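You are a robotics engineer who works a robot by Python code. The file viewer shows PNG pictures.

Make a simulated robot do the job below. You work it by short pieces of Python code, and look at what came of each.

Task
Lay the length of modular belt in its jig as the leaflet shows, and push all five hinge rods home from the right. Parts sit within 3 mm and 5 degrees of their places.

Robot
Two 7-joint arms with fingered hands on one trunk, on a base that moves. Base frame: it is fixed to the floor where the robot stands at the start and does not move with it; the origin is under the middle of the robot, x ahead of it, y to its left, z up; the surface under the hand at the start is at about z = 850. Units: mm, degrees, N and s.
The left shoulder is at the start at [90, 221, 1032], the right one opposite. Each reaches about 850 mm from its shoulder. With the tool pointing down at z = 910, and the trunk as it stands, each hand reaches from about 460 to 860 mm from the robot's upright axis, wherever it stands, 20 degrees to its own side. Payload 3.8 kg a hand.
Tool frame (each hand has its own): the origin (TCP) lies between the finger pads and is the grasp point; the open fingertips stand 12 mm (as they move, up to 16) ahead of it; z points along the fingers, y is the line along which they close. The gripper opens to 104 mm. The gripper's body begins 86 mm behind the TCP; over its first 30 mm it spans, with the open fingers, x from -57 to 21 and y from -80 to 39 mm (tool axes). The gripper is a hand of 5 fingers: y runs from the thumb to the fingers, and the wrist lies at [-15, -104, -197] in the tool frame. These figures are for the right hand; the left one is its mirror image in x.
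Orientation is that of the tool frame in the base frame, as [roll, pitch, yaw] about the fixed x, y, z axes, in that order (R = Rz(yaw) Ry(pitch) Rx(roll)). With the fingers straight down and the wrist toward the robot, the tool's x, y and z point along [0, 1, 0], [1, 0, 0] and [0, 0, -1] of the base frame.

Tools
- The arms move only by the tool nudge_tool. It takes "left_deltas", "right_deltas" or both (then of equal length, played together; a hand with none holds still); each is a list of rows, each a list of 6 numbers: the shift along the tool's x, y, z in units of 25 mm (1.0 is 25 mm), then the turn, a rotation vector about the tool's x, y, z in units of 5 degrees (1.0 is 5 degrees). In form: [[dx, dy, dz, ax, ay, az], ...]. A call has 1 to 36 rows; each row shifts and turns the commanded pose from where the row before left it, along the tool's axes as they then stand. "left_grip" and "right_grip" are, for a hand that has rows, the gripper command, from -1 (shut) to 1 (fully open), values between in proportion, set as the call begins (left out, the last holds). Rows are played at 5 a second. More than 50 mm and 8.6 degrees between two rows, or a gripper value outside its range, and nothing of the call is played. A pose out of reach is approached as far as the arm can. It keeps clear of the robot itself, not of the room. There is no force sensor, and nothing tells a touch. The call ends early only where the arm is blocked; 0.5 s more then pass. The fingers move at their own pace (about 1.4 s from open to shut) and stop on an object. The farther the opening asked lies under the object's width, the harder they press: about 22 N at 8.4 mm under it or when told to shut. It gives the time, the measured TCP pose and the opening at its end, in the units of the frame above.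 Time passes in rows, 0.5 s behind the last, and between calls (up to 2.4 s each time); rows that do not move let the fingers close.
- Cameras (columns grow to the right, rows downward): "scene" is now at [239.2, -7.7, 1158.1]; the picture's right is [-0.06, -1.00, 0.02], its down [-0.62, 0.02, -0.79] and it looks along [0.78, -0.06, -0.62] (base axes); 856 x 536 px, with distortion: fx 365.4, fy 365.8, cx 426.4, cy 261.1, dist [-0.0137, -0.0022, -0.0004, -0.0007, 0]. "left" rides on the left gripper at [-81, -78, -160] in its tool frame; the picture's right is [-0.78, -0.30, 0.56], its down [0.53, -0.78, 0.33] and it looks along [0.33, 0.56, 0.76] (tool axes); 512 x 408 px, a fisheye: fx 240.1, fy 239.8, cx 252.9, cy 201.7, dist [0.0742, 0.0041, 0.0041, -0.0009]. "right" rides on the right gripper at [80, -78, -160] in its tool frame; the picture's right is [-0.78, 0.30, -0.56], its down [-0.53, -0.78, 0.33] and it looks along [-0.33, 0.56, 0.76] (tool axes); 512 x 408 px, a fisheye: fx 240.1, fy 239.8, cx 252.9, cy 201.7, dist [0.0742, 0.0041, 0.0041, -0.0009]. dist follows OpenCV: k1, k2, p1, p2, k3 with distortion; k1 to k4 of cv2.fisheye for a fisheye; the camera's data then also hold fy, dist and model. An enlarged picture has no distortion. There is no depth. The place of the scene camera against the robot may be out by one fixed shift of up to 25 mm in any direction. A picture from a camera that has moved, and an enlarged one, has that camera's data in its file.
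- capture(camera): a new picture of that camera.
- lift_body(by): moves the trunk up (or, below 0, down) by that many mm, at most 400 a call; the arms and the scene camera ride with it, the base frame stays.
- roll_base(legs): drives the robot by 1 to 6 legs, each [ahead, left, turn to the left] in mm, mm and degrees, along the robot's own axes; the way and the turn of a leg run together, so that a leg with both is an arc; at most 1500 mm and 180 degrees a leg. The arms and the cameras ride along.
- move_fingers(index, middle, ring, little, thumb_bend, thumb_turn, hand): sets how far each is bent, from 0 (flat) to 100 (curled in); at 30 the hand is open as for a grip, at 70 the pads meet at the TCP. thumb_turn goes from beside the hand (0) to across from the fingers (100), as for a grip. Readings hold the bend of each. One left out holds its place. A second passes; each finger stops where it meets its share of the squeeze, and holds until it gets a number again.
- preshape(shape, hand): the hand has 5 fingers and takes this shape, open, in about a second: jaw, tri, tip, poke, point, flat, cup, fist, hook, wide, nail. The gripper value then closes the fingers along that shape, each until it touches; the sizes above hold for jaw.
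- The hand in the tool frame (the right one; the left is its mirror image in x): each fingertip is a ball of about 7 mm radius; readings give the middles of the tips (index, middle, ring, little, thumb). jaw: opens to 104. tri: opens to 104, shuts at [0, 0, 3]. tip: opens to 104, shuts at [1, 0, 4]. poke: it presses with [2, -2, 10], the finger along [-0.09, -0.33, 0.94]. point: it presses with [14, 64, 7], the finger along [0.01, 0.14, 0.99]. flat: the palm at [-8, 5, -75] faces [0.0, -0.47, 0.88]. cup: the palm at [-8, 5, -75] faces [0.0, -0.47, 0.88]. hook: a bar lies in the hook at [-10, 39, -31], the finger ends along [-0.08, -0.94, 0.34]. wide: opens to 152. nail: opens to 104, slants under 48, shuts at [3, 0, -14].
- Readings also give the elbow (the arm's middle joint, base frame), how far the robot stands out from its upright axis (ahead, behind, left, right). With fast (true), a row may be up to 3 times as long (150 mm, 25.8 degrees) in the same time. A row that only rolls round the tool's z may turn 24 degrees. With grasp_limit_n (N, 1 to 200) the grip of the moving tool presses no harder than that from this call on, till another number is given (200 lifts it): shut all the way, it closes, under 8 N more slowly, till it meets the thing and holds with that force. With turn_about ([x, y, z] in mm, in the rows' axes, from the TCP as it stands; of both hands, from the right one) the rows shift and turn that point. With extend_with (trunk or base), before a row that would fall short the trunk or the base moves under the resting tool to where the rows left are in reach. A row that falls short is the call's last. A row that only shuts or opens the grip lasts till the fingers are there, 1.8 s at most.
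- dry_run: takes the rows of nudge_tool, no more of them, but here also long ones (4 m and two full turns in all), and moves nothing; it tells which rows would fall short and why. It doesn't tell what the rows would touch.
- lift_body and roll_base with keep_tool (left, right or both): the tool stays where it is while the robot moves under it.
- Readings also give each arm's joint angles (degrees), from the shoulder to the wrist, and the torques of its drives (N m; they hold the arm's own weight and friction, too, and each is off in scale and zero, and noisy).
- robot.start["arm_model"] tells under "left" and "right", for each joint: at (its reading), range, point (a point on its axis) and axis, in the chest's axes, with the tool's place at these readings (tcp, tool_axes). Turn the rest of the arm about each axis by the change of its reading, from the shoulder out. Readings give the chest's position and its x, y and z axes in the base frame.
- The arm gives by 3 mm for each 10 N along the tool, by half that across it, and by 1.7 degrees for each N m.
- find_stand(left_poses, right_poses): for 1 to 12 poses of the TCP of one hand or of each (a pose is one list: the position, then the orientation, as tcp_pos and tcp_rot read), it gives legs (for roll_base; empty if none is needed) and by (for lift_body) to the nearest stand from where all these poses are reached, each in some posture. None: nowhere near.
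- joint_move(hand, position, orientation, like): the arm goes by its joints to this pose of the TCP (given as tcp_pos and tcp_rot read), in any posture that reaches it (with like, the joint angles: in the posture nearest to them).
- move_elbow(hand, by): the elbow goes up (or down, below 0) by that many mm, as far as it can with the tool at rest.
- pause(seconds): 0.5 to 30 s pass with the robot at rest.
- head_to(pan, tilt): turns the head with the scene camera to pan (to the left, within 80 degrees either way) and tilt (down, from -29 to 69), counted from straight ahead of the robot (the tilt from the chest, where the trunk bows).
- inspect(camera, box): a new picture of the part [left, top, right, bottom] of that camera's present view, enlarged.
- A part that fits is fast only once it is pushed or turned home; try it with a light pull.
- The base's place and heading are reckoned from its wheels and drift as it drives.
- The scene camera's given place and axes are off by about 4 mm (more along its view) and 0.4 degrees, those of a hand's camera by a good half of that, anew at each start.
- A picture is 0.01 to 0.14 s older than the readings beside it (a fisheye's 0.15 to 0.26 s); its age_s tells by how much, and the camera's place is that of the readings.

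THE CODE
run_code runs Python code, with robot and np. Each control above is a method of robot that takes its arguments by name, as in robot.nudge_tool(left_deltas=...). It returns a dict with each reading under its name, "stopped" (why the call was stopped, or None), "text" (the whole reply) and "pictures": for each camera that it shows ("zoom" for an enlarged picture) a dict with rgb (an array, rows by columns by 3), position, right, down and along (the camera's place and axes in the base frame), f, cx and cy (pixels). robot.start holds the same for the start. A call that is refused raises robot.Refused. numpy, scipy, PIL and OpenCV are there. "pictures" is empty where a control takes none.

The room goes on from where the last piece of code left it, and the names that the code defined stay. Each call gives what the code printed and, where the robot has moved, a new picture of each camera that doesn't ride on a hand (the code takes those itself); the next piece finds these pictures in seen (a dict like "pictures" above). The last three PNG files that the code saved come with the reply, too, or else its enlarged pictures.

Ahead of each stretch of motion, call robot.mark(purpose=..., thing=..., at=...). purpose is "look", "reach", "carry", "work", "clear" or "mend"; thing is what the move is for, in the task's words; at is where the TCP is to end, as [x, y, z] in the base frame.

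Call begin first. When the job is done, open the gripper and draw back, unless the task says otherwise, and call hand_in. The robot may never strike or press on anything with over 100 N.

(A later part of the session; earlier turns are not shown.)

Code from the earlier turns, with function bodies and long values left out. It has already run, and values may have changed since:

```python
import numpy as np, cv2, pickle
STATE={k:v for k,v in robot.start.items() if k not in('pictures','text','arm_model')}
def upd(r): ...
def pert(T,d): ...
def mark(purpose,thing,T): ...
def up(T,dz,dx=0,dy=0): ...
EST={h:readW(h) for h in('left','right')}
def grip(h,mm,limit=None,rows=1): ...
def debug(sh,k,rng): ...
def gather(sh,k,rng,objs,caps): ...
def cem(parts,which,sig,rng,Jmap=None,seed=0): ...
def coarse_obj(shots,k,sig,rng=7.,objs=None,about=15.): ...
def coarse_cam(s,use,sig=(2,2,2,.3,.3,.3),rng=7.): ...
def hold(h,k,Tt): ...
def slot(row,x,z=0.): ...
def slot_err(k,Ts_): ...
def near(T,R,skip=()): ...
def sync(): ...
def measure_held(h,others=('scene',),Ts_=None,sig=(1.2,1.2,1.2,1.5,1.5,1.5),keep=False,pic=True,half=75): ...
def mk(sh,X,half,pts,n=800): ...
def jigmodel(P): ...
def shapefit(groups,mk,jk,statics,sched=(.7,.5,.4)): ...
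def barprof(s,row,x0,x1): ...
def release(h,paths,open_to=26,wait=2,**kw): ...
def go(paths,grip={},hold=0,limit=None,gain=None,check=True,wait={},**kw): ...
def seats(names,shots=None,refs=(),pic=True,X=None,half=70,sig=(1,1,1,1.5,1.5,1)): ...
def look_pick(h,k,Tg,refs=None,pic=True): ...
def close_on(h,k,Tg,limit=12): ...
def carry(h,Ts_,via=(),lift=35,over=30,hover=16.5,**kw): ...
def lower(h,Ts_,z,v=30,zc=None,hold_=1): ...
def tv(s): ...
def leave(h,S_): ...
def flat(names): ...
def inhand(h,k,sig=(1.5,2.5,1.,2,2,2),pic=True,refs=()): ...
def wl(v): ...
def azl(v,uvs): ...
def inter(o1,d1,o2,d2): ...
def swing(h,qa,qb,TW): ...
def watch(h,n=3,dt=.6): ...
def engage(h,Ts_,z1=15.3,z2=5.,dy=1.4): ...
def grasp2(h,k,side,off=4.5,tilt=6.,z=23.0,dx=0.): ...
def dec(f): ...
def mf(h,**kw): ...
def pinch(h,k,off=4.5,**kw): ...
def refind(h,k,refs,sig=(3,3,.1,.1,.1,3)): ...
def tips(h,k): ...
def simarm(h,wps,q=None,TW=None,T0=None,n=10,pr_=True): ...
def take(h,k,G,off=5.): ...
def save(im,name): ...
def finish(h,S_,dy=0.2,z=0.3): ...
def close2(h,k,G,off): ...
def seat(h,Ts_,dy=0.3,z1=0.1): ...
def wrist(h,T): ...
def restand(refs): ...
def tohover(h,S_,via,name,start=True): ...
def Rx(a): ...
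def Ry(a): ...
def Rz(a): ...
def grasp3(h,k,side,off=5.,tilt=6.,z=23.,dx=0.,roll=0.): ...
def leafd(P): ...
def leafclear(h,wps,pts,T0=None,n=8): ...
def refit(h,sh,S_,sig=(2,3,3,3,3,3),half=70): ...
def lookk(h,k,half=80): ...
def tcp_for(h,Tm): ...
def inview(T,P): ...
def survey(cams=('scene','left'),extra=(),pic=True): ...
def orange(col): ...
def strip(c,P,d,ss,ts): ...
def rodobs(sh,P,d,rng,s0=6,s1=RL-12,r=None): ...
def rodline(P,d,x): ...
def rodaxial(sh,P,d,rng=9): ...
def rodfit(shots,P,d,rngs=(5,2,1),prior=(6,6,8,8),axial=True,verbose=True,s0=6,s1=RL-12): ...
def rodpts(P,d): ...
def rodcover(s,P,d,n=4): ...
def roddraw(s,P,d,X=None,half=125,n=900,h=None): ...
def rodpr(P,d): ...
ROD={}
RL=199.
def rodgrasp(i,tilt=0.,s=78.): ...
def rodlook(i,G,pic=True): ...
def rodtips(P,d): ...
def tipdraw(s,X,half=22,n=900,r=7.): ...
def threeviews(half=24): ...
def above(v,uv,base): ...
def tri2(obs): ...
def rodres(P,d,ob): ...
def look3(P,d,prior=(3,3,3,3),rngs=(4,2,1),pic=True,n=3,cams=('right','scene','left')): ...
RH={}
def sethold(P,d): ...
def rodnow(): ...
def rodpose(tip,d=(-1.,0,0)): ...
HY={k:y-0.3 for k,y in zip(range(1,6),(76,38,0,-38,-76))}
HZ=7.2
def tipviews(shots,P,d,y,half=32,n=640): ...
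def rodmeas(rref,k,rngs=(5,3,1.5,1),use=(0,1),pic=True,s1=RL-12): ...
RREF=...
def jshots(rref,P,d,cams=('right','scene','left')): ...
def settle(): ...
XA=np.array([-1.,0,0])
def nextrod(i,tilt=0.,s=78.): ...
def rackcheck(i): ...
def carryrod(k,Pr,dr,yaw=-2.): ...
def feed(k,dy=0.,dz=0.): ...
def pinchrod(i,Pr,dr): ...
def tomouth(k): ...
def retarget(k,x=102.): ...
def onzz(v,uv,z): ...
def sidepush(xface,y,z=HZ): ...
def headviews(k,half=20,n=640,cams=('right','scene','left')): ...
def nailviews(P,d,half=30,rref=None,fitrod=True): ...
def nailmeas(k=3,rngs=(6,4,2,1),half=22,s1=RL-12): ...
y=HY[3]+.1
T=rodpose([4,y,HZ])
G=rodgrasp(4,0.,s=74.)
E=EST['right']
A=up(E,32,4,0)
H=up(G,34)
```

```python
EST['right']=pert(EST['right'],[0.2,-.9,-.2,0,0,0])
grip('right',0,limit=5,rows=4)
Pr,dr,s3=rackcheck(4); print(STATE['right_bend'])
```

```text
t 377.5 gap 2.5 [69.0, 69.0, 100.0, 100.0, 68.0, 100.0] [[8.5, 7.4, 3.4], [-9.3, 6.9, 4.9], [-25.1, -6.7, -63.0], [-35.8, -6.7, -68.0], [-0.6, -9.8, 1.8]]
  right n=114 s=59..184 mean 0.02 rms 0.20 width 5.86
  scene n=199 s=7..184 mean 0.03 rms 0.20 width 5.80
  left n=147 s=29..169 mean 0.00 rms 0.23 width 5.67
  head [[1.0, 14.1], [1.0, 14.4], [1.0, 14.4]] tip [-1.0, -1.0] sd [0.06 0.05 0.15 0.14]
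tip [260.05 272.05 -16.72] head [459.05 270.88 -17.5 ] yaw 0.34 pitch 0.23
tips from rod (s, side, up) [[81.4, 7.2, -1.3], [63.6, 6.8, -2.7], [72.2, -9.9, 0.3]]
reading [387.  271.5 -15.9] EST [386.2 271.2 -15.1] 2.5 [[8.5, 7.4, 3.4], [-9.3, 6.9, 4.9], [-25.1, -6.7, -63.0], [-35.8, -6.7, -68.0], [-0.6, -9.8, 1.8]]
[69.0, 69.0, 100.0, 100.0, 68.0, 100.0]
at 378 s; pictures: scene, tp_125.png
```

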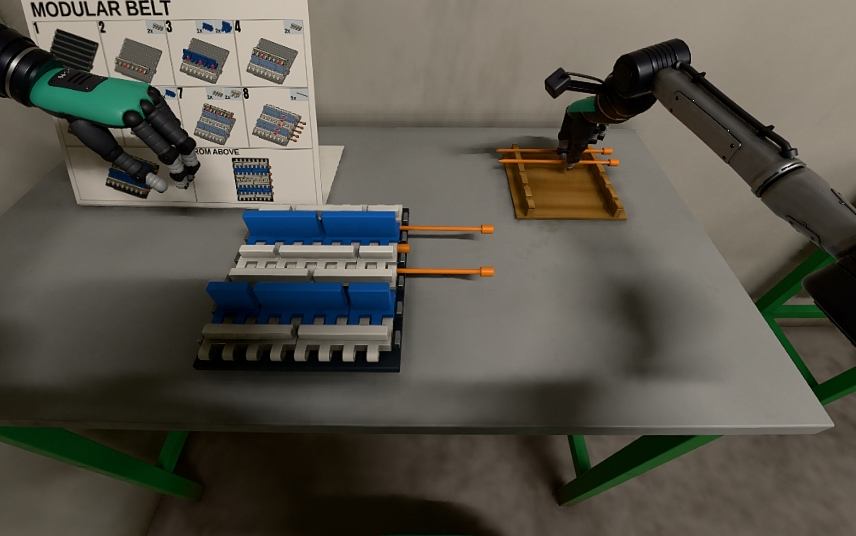

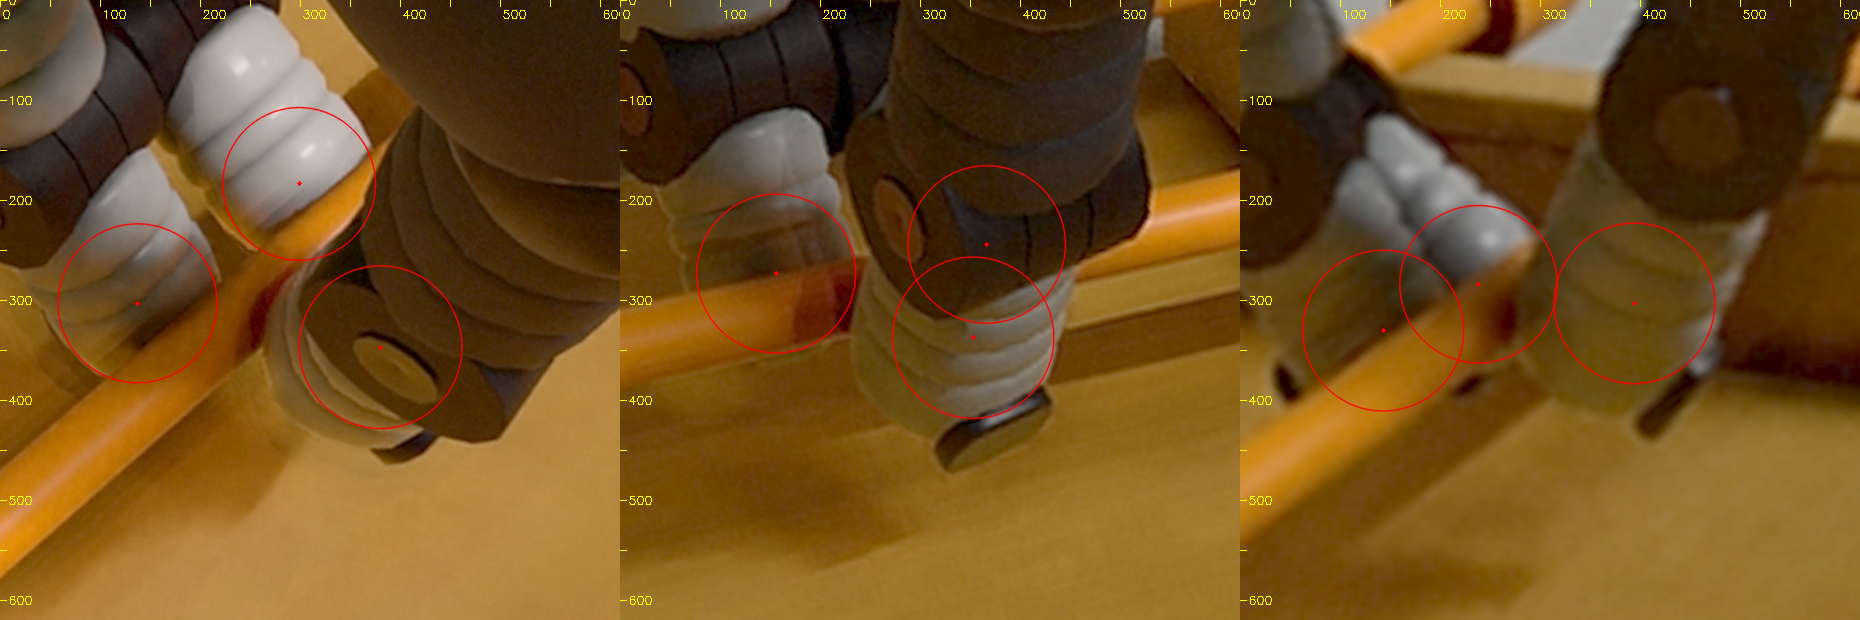

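```python
for s in s3: rodcover(s,*ROD[5],n=3)
q5=rodfit(s3,*ROD[5],rngs=(4,2,1),prior=(3,.3,.5,.05),axial=False); print(rodpr(*q5))
carryrod(4,Pr,dr,yaw=0.)
sh=rodmeas(RREF[4],4,rngs=(8,6,4,2,1),use=(0,1,2))
```

```text
right n=164 s=42..184 mean 0.01 rms 0.08 width 6.08
  scene n=277 s=7..184 mean 0.01 rms 0.18 width 5.93
  left n=136 s=7..102 mean 0.01 rms 0.36 width 5.29
tip [261.   308.12 -18.41] head [460.   307.73 -18.41] yaw 0.11 pitch 0.00
in tool: d [ 1.    0.01 -0.  ] at x=0 [0.   0.11 2.12] s 72.8
right rows 18 at [244.4 -39.1   9.1] err [ 0.73  0.43  0.03 -0.2  -0.1  -0.09] gap 1.6 elbow [ 559. -239.  113.]
381.2 1.6 [71.0, 71.0, 100.0, 100.0, 68.0, 100.0] [[8.0, 4.9, 3.3], [-9.3, 2.9, 2.5], [-25.4, -4.6, -63.9], [-36.3, -5.4, -68.9], [0.9, -6.4, 1.0]]
hand by camera - reading [-1.6  -0.15 -0.55 -0.02  0.01  0.07]
  right n=98 s=62..184 mean 0.08 rms 0.11 width 5.95
  scene n=131 s=7..182 mean -0.04 rms 0.12 width 5.96
  left n=382 s=14..184 mean -0.01 rms 0.13 width 5.75
  head [[-1.8, 14.1]] tip [-2.8] sd [0.03 0.06 0.06 0.11]
tip [120.65 -27.52  33.03] head [317.53 -42.6    8.33] yaw 4.38 pitch 7.13
tips from rod (s, side, up) [[81.4, 2.4, -13.3], [64.3, 1.7, -10.3], [73.9, -8.3, -10.0]]
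in tool: d [ 0.99  0.07 -0.13] at x=0 [ 0.    1.83 -9.08] s 74.9
reading - EST [ 1.6   0.15  0.55  0.02 -0.01 -0.07]
at 381 s; pictures: scene, r_126.png
```

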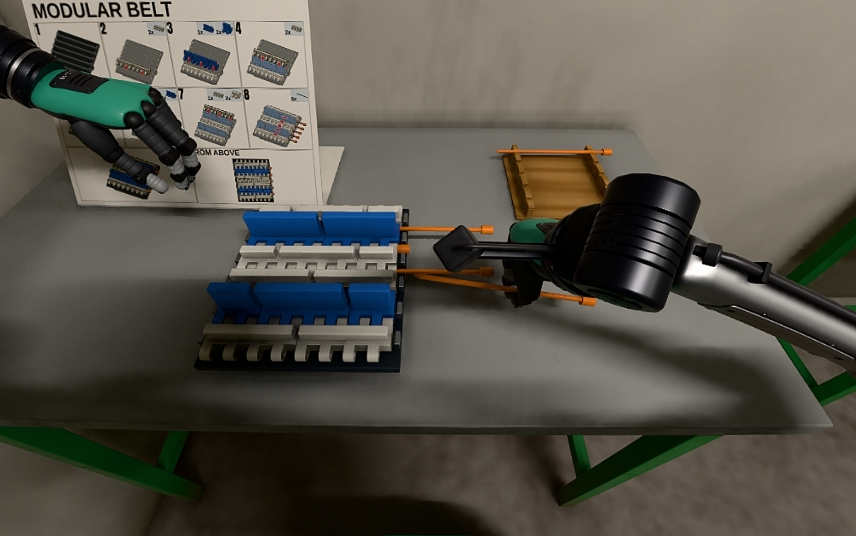

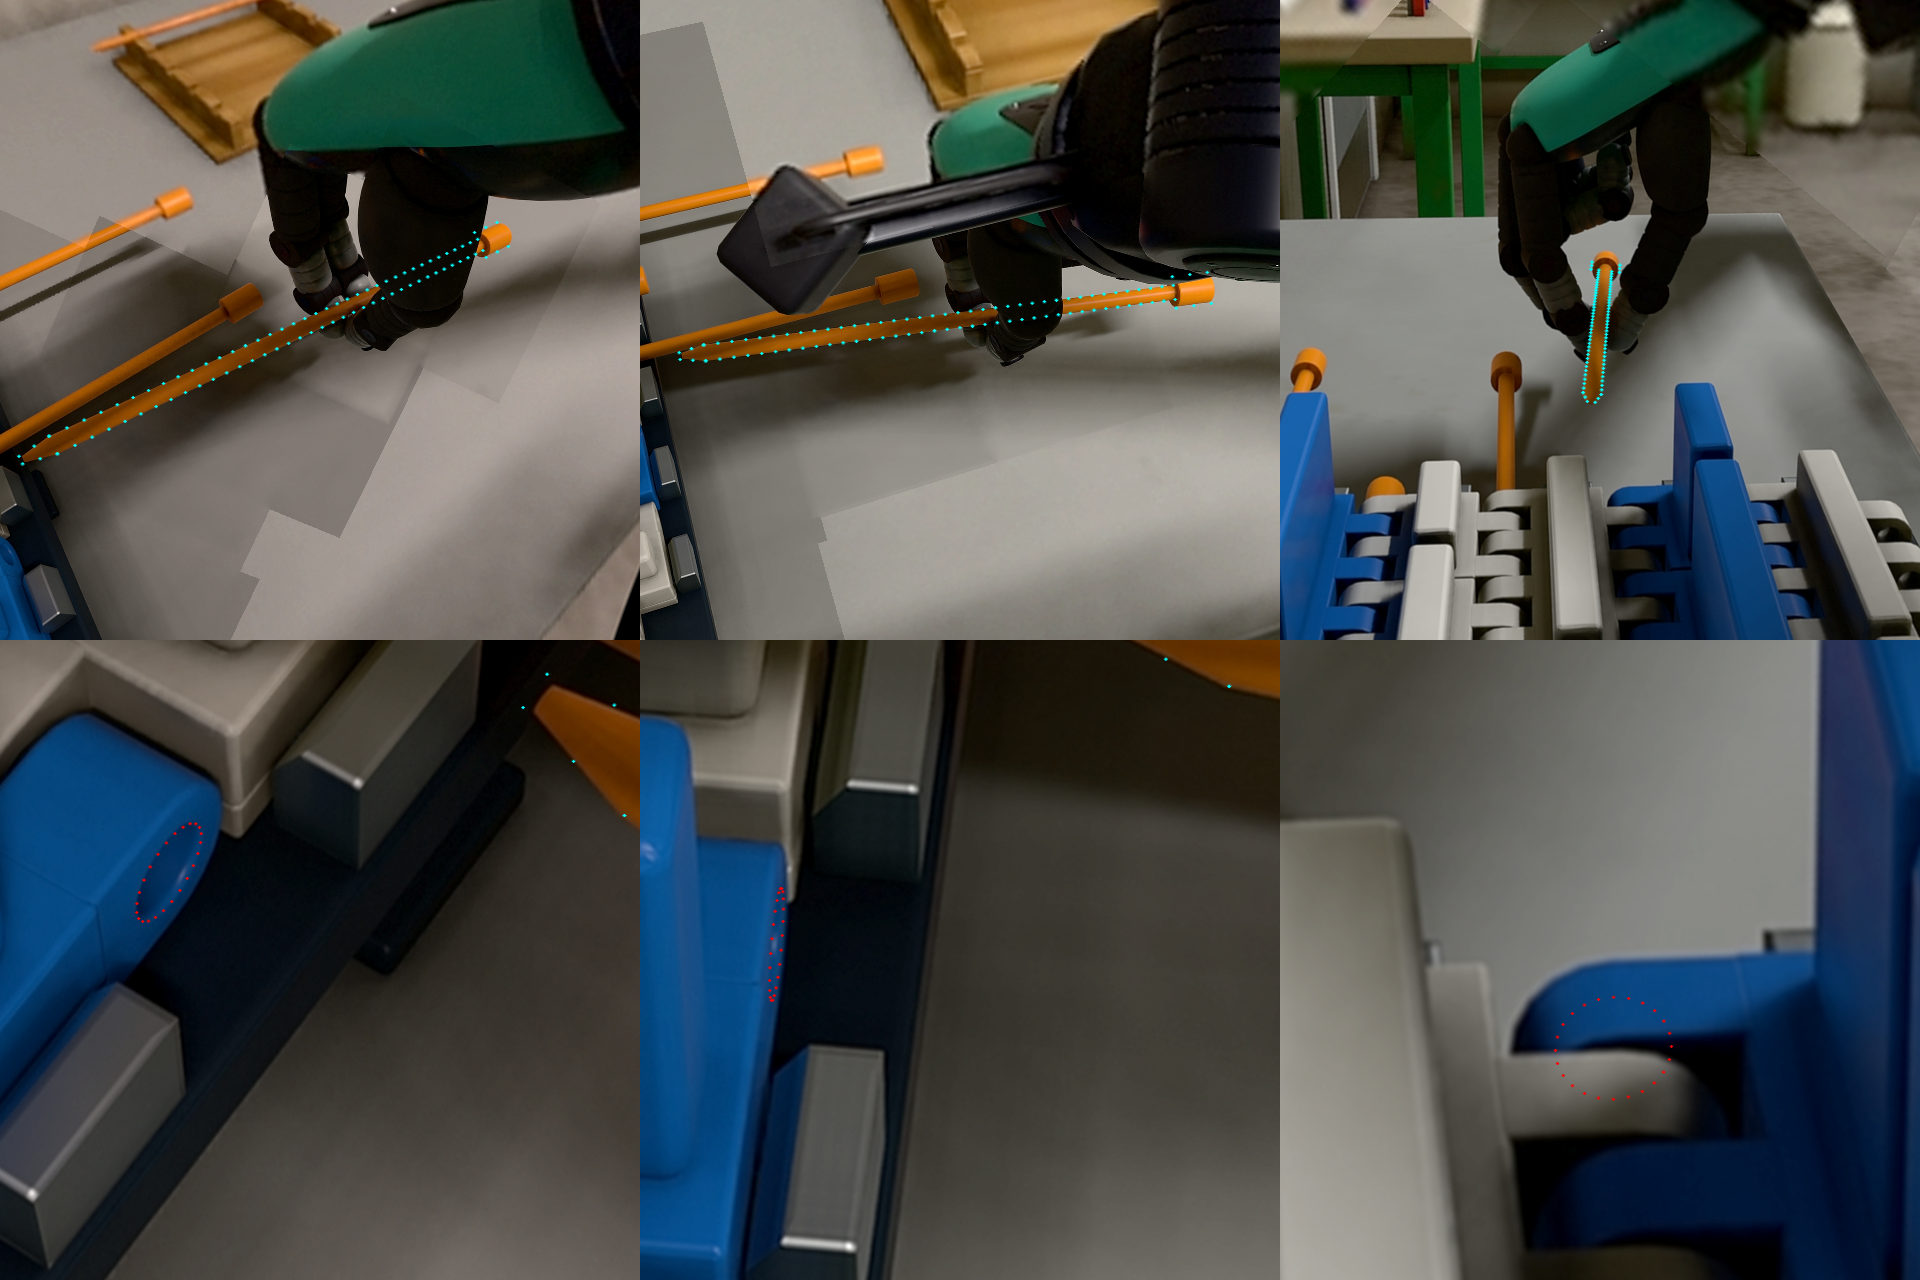

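```python
T=rodpose([115,HY[4],HZ]); print(T.round(3)); mark('carry','hinge rod',T)
go({'right':[(T,30,0)]},hold=3)
print(STATE['time_s'],STATE['right_finger_gap'],STATE['right_bend'],STATE['right_fingertips'])
sh=rodmeas(RREF[4],4,rngs=(8,6,4,2,1),use=(0,1,2))
```

```text
[[ -0.99  -0.07   0.13 240.43]
 [ -0.08   1.     0.   -40.12]
 [ -0.13  -0.01  -0.99  -1.79]
 [  0.     0.     0.     1.  ]]
right rows 11 at [240.4 -40.1  -1.8] err [ 1.04 -0.72  1.69 -0.04 -0.09 -0.16] gap 1.6 elbow [ 544. -228.  111.]
383.5 1.6 [71.0, 71.0, 100.0, 100.0, 68.0, 100.0] [[8.0, 4.9, 3.3], [-9.3, 2.9, 2.5], [-25.4, -4.6, -63.9], [-36.3, -5.4, -68.9], [0.9, -6.4, 1.0]]
hand by camera - reading [-0.73  0.73 -0.91  0.08  0.02 -0.06]
  right n=107 s=62..184 mean -0.01 rms 0.13 width 5.99
  scene n=66 s=49..159 mean 0.02 rms 0.08 width 5.97
  left n=414 s=9..184 mean 0.02 rms 0.13 width 5.69
  head [] tip [-0.6, -0.6, -0.6, -0.7, -0.7, -0.8, -0.8] sd [0.02 0.04 0.04 0.11]
tip [115.98 -38.27   7.13] head [314.97 -38.39   8.33] yaw 0.03 pitch -0.34
tips from rod (s, side, up) [[82.2, 2.5, -13.2], [65.0, 1.8, -10.3], [74.6, -8.2, -9.9]]
in tool: d [ 0.99  0.07 -0.12] at x=0 [ 0.    1.78 -8.97] s 75.5
reading - EST [ 0.73 -0.73  0.91 -0.08 -0.02  0.06]
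at 384 s; pictures: scene, r_127.png
```

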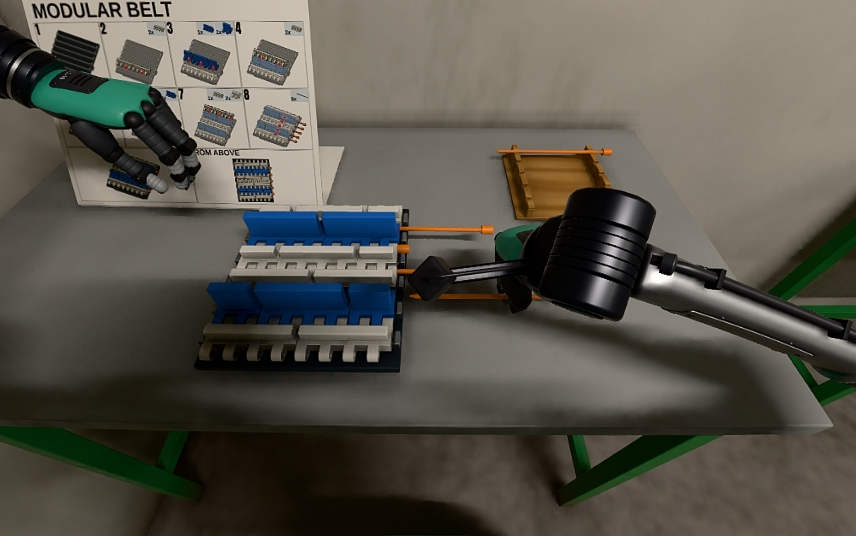

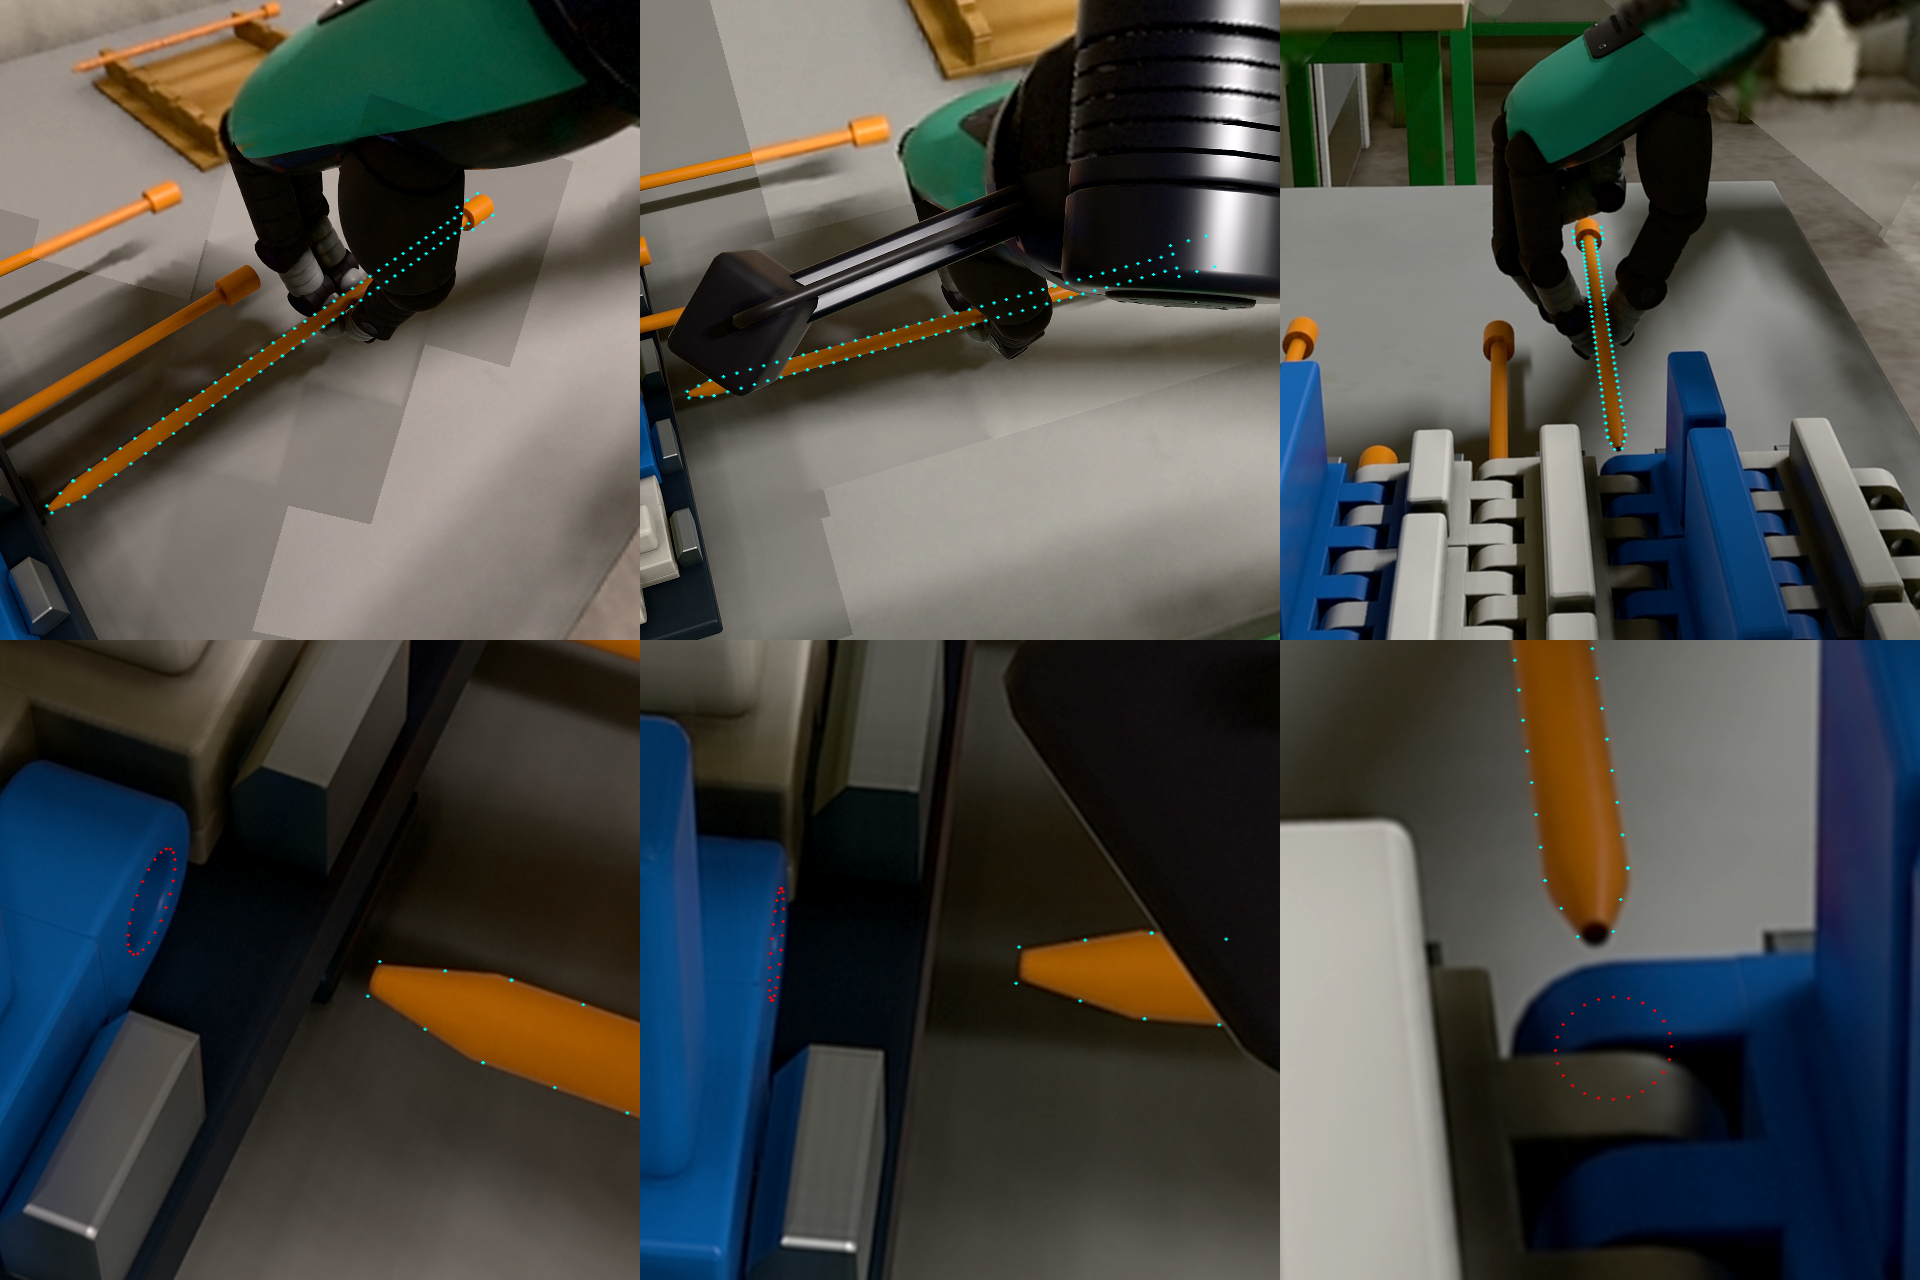

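```python
y=HY[4]; T=rodpose([91,y,HZ]); mark('work','hinge rod',T)
go({'right':[(rodpose([104,y,HZ]),20,2),(T,14,0)]},hold=3)
print(STATE['time_s'],STATE['right_finger_gap'],STATE['right_bend'],STATE['right_fingertips'])
sh=rodmeas(RREF[4],4,rngs=(4,2,1),use=(0,1,2),s1=180)
```

```text
right rows 12 at [215.7 -40.1  -1.7] err [ 0.56 -0.42  0.19 -0.01  0.14  0.04] gap 1.6 elbow [ 522. -214.  104.]
386.0 1.6 [71.0, 71.0, 100.0, 100.0, 68.0, 100.0] [[8.0, 4.9, 3.3], [-9.3, 2.9, 2.5], [-25.4, -4.6, -63.9], [-36.3, -5.4, -68.9], [0.9, -6.4, 1.0]]
hand by camera - reading [-0.87  0.07 -0.2  -0.05  0.09 -0.05]
  right n=113 s=64..177 mean 0.07 rms 0.10 width 6.04
  scene n=104 s=87..177 mean -0.07 rms 0.13 width 6.06
  left n=418 s=12..177 mean 0.02 rms 0.11 width 5.67
  head [] tip [-8.4, -8.3, -8.5, -8.4] sd [0.02 0.05 0.04 0.11]
tip [ 99.16 -38.59   7.79] head [298.16 -38.69   6.9 ] yaw 0.03 pitch 0.26
tips from rod (s, side, up) [[90.6, 2.5, -13.3], [73.4, 1.8, -10.4], [83.0, -8.2, -10.0]]
in tool: d [ 0.99  0.07 -0.12] at x=0 [ 0.    1.77 -9.06] s 84.0
reading - EST [ 0.87 -0.07  0.2   0.05 -0.09  0.05]
at 386 s; pictures: scene, r_128.png
```

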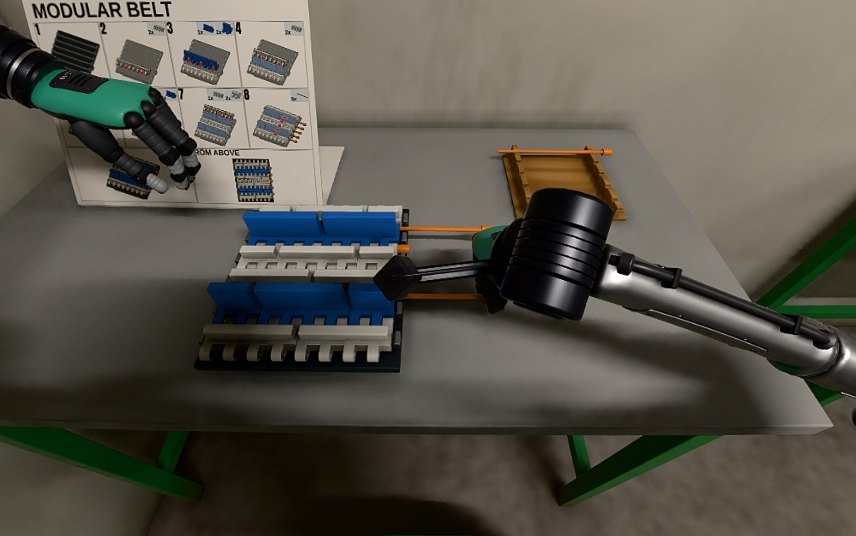

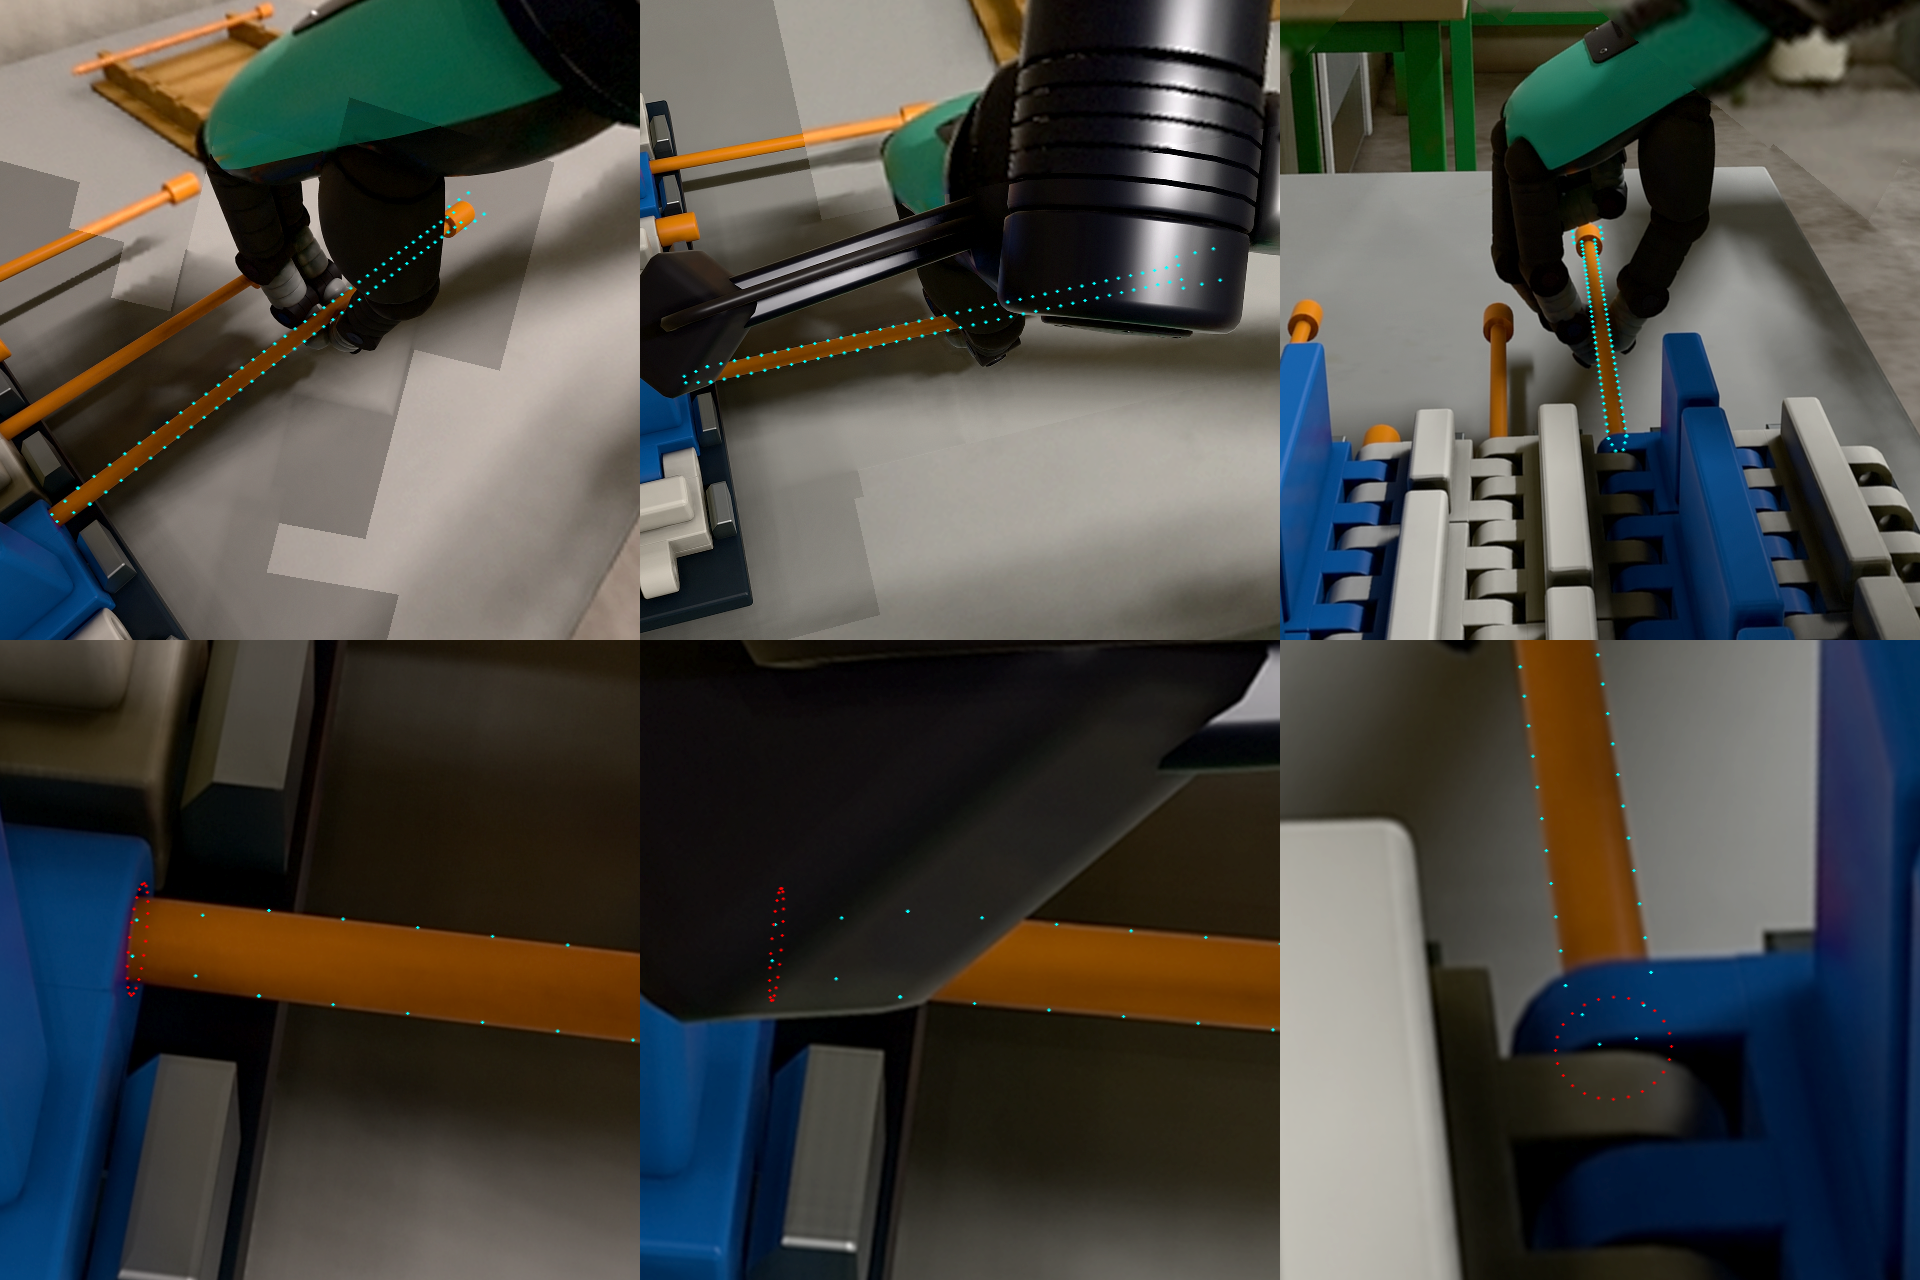

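```python
RH['P']=RH['P']+RH['d']*8.5
_rodaxial=rodaxial
def rodaxial(sh,P,d,rng=9):
    hs,tp=_rodaxial(sh,P,d,rng); return hs,(tp if (P+d*RL)[0]>101 else [])
T=rodpose([48,y,HZ]); mark('work','hinge rod',T)
go({'right':[(T,22,0)]},hold=3)
print(STATE['time_s'],STATE['right_finger_gap'],STATE['right_bend'],STATE['right_fingertips'])
sh=rodmeas(RREF[4],4,rngs=(4,2,1),use=(0,1,2),s1=140)
```

```text
right rows 14 at [172.8 -40.1  -1.8] err [ 0.59 -0.18 -0.72 -0.16 -0.45 -0.01] gap 1.6 elbow [ 481. -191.   97.]
388.9 1.6 [71.0, 71.0, 100.0, 100.0, 68.0, 100.0] [[8.0, 4.9, 3.3], [-9.3, 2.9, 2.5], [-25.4, -4.6, -63.9], [-36.3, -5.4, -68.9], [0.9, -6.4, 1.0]]
hand by camera - reading [ 0.07  0.62  0.43  0.07  0.21 -0.  ]
  right n=91 s=64..137 mean 0.06 rms 0.09 width 5.98
  scene n=59 s=7..137 mean -0.03 rms 0.08 width 6.10
  left n=321 s=12..134 mean 0.02 rms 0.16 width 5.67
  head [[1.1, 14.6]] tip [] sd [0.03 0.05 0.06 0.18]
tip [ 47.57 -37.41   6.69] head [246.56 -38.28   7.36] yaw 0.25 pitch -0.19
tips from rod (s, side, up) [[81.0, 2.6, -13.5], [63.9, 1.9, -10.6], [73.4, -8.1, -10.2]]
in tool: d [ 0.99  0.08 -0.12] at x=0 [ 0.    1.66 -9.27] s 74.4
reading - EST [-0.07 -0.62 -0.43 -0.07 -0.21  0.  ]
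at 389 s; pictures: scene, r_129.png
```

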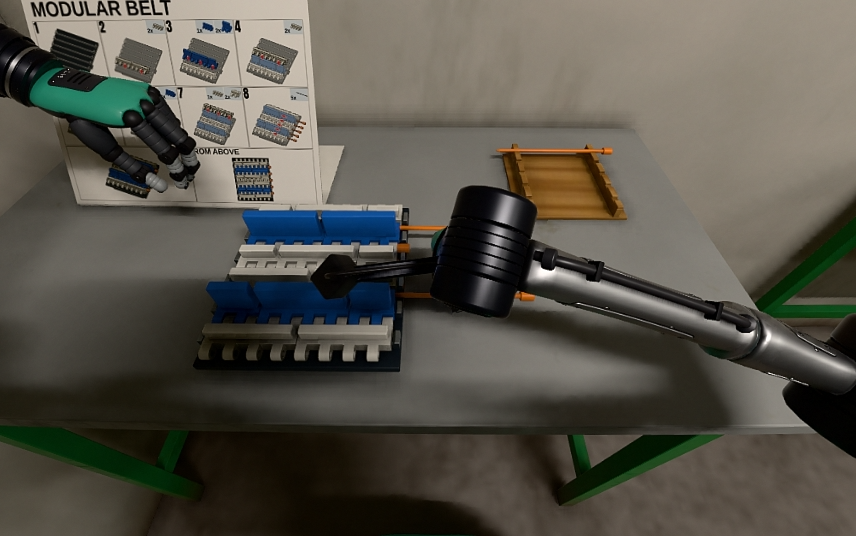

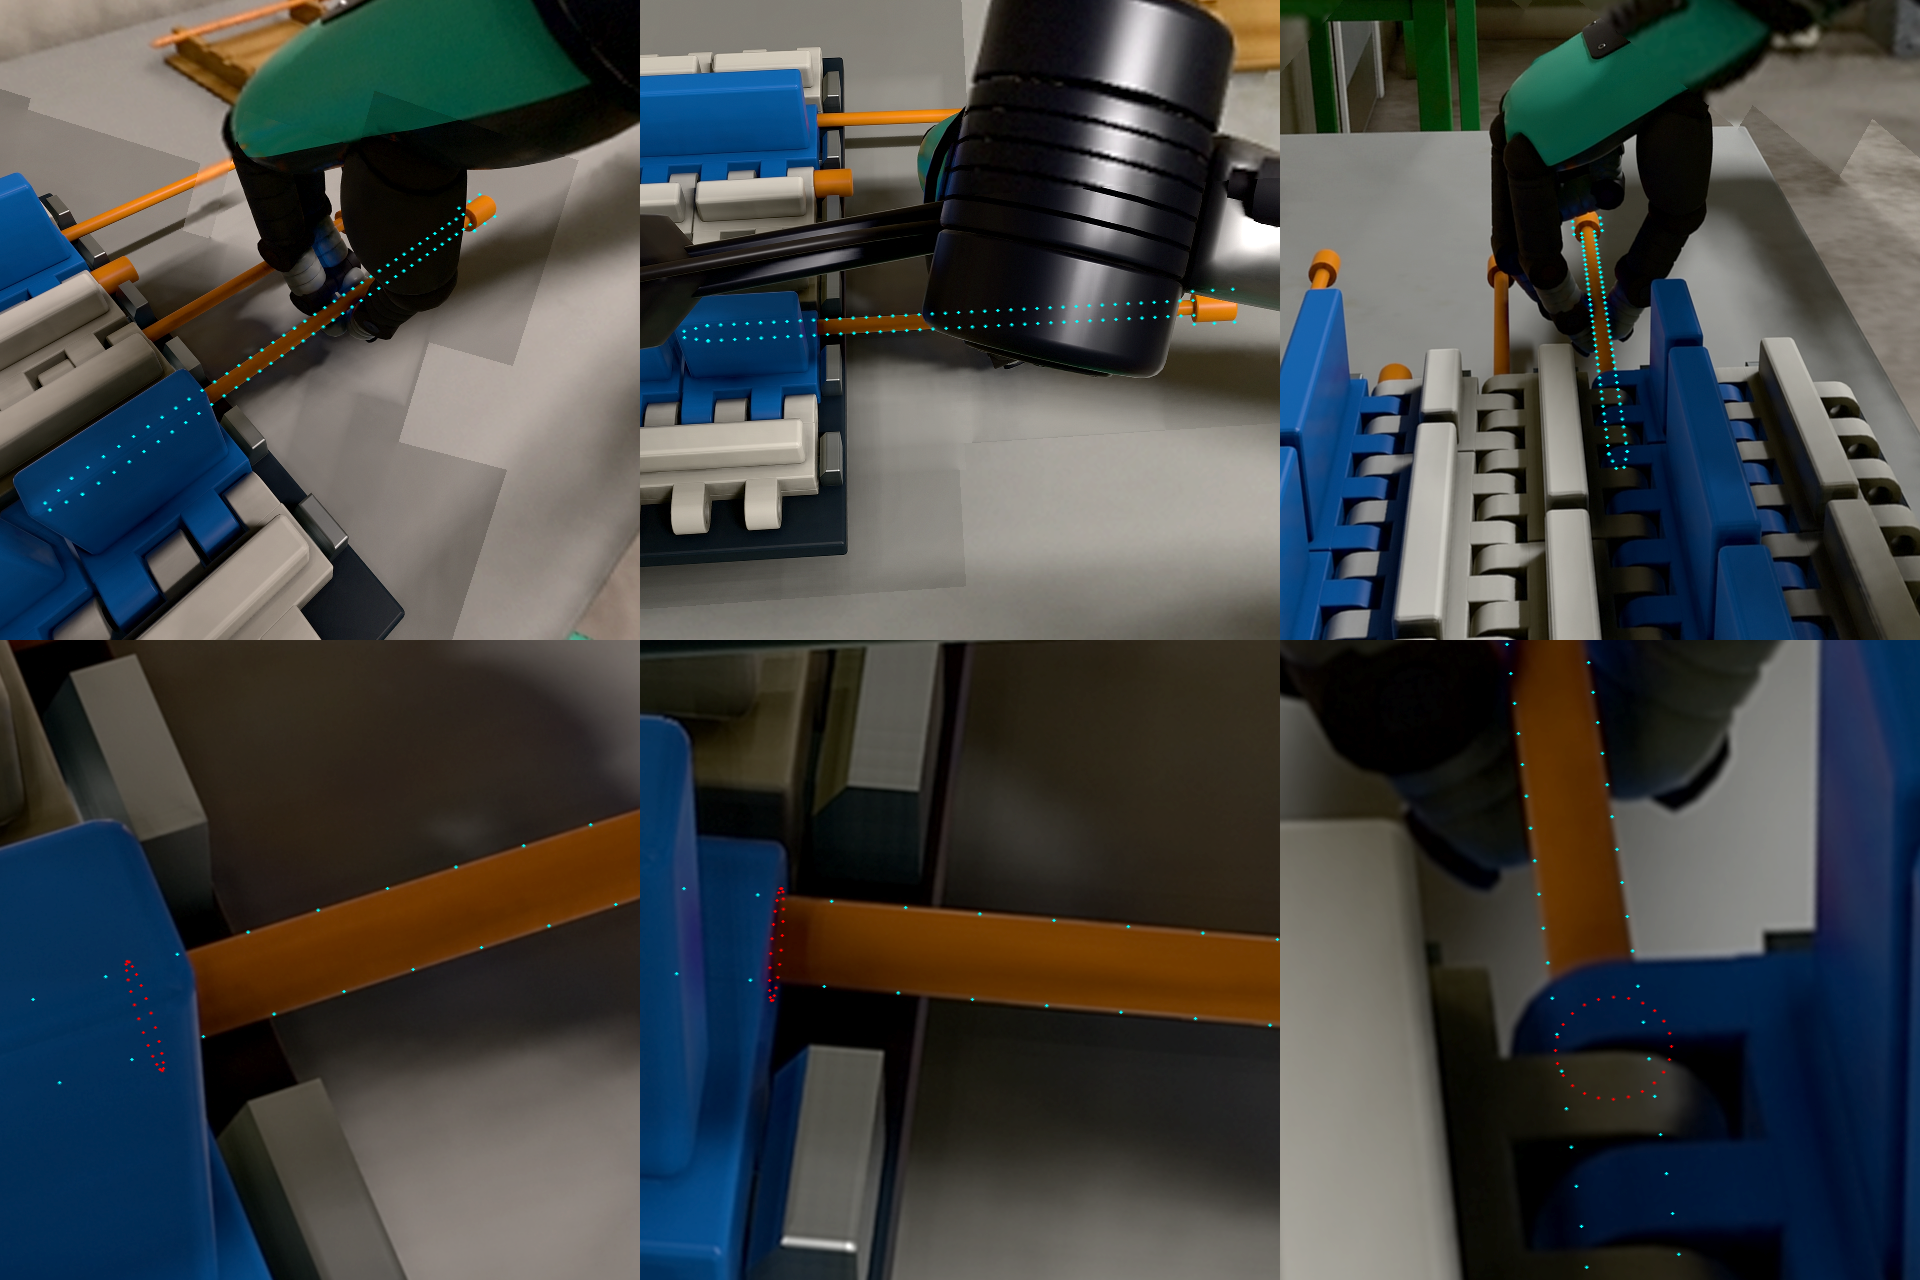

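```python
T=rodpose([12,y,HZ-.1]); mark('work','hinge rod',T); print(T[:3,3])
go({'right':[(T,25,0)]},hold=3)
print(STATE['time_s'],STATE['right_finger_gap'],STATE['right_bend'],STATE['right_fingertips'])
sh=rodmeas(RREF[4],4,rngs=(4,2,1),use=(0,1,2),s1=104)
```

```text
[137.84 -39.95  -2.08]
right rows 11 at [137.8 -40.   -2.1] err [ 0.18 -1.15  0.28 -0.16  0.1   0.16] gap 1.6 elbow [ 449. -179.   94.]
391.2 1.6 [71.0, 71.0, 100.0, 100.0, 68.0, 100.0] [[8.0, 4.9, 3.3], [-9.3, 2.9, 2.5], [-25.4, -4.6, -63.9], [-36.3, -5.4, -68.9], [0.9, -6.4, 1.0]]
hand by camera - reading [-0.36  0.74 -0.64  0.07  0.12  0.03]
  right n=41 s=64..92 mean 0.02 rms 0.23 width 5.94
  scene n=14 s=7..27 mean 0.02 rms 0.16 width 5.74
  left n=231 s=9..97 mean -0.02 rms 0.18 width 6.08
  head [[0.0, 15.1]] tip [] sd [0.05 0.1  0.09 0.19]
tip [ 11.85 -38.07   7.23] head [210.85 -38.82   5.96] yaw 0.22 pitch 0.37
tips from rod (s, side, up) [[81.0, 2.4, -13.2], [63.9, 1.9, -10.2], [73.4, -8.3, -9.9]]
in tool: d [ 0.99  0.08 -0.12] at x=0 [ 0.    1.82 -8.96] s 74.4
reading - EST [ 0.36 -0.74  0.64 -0.07 -0.12 -0.03]
at 391 s; pictures: scene, r_130.png
```

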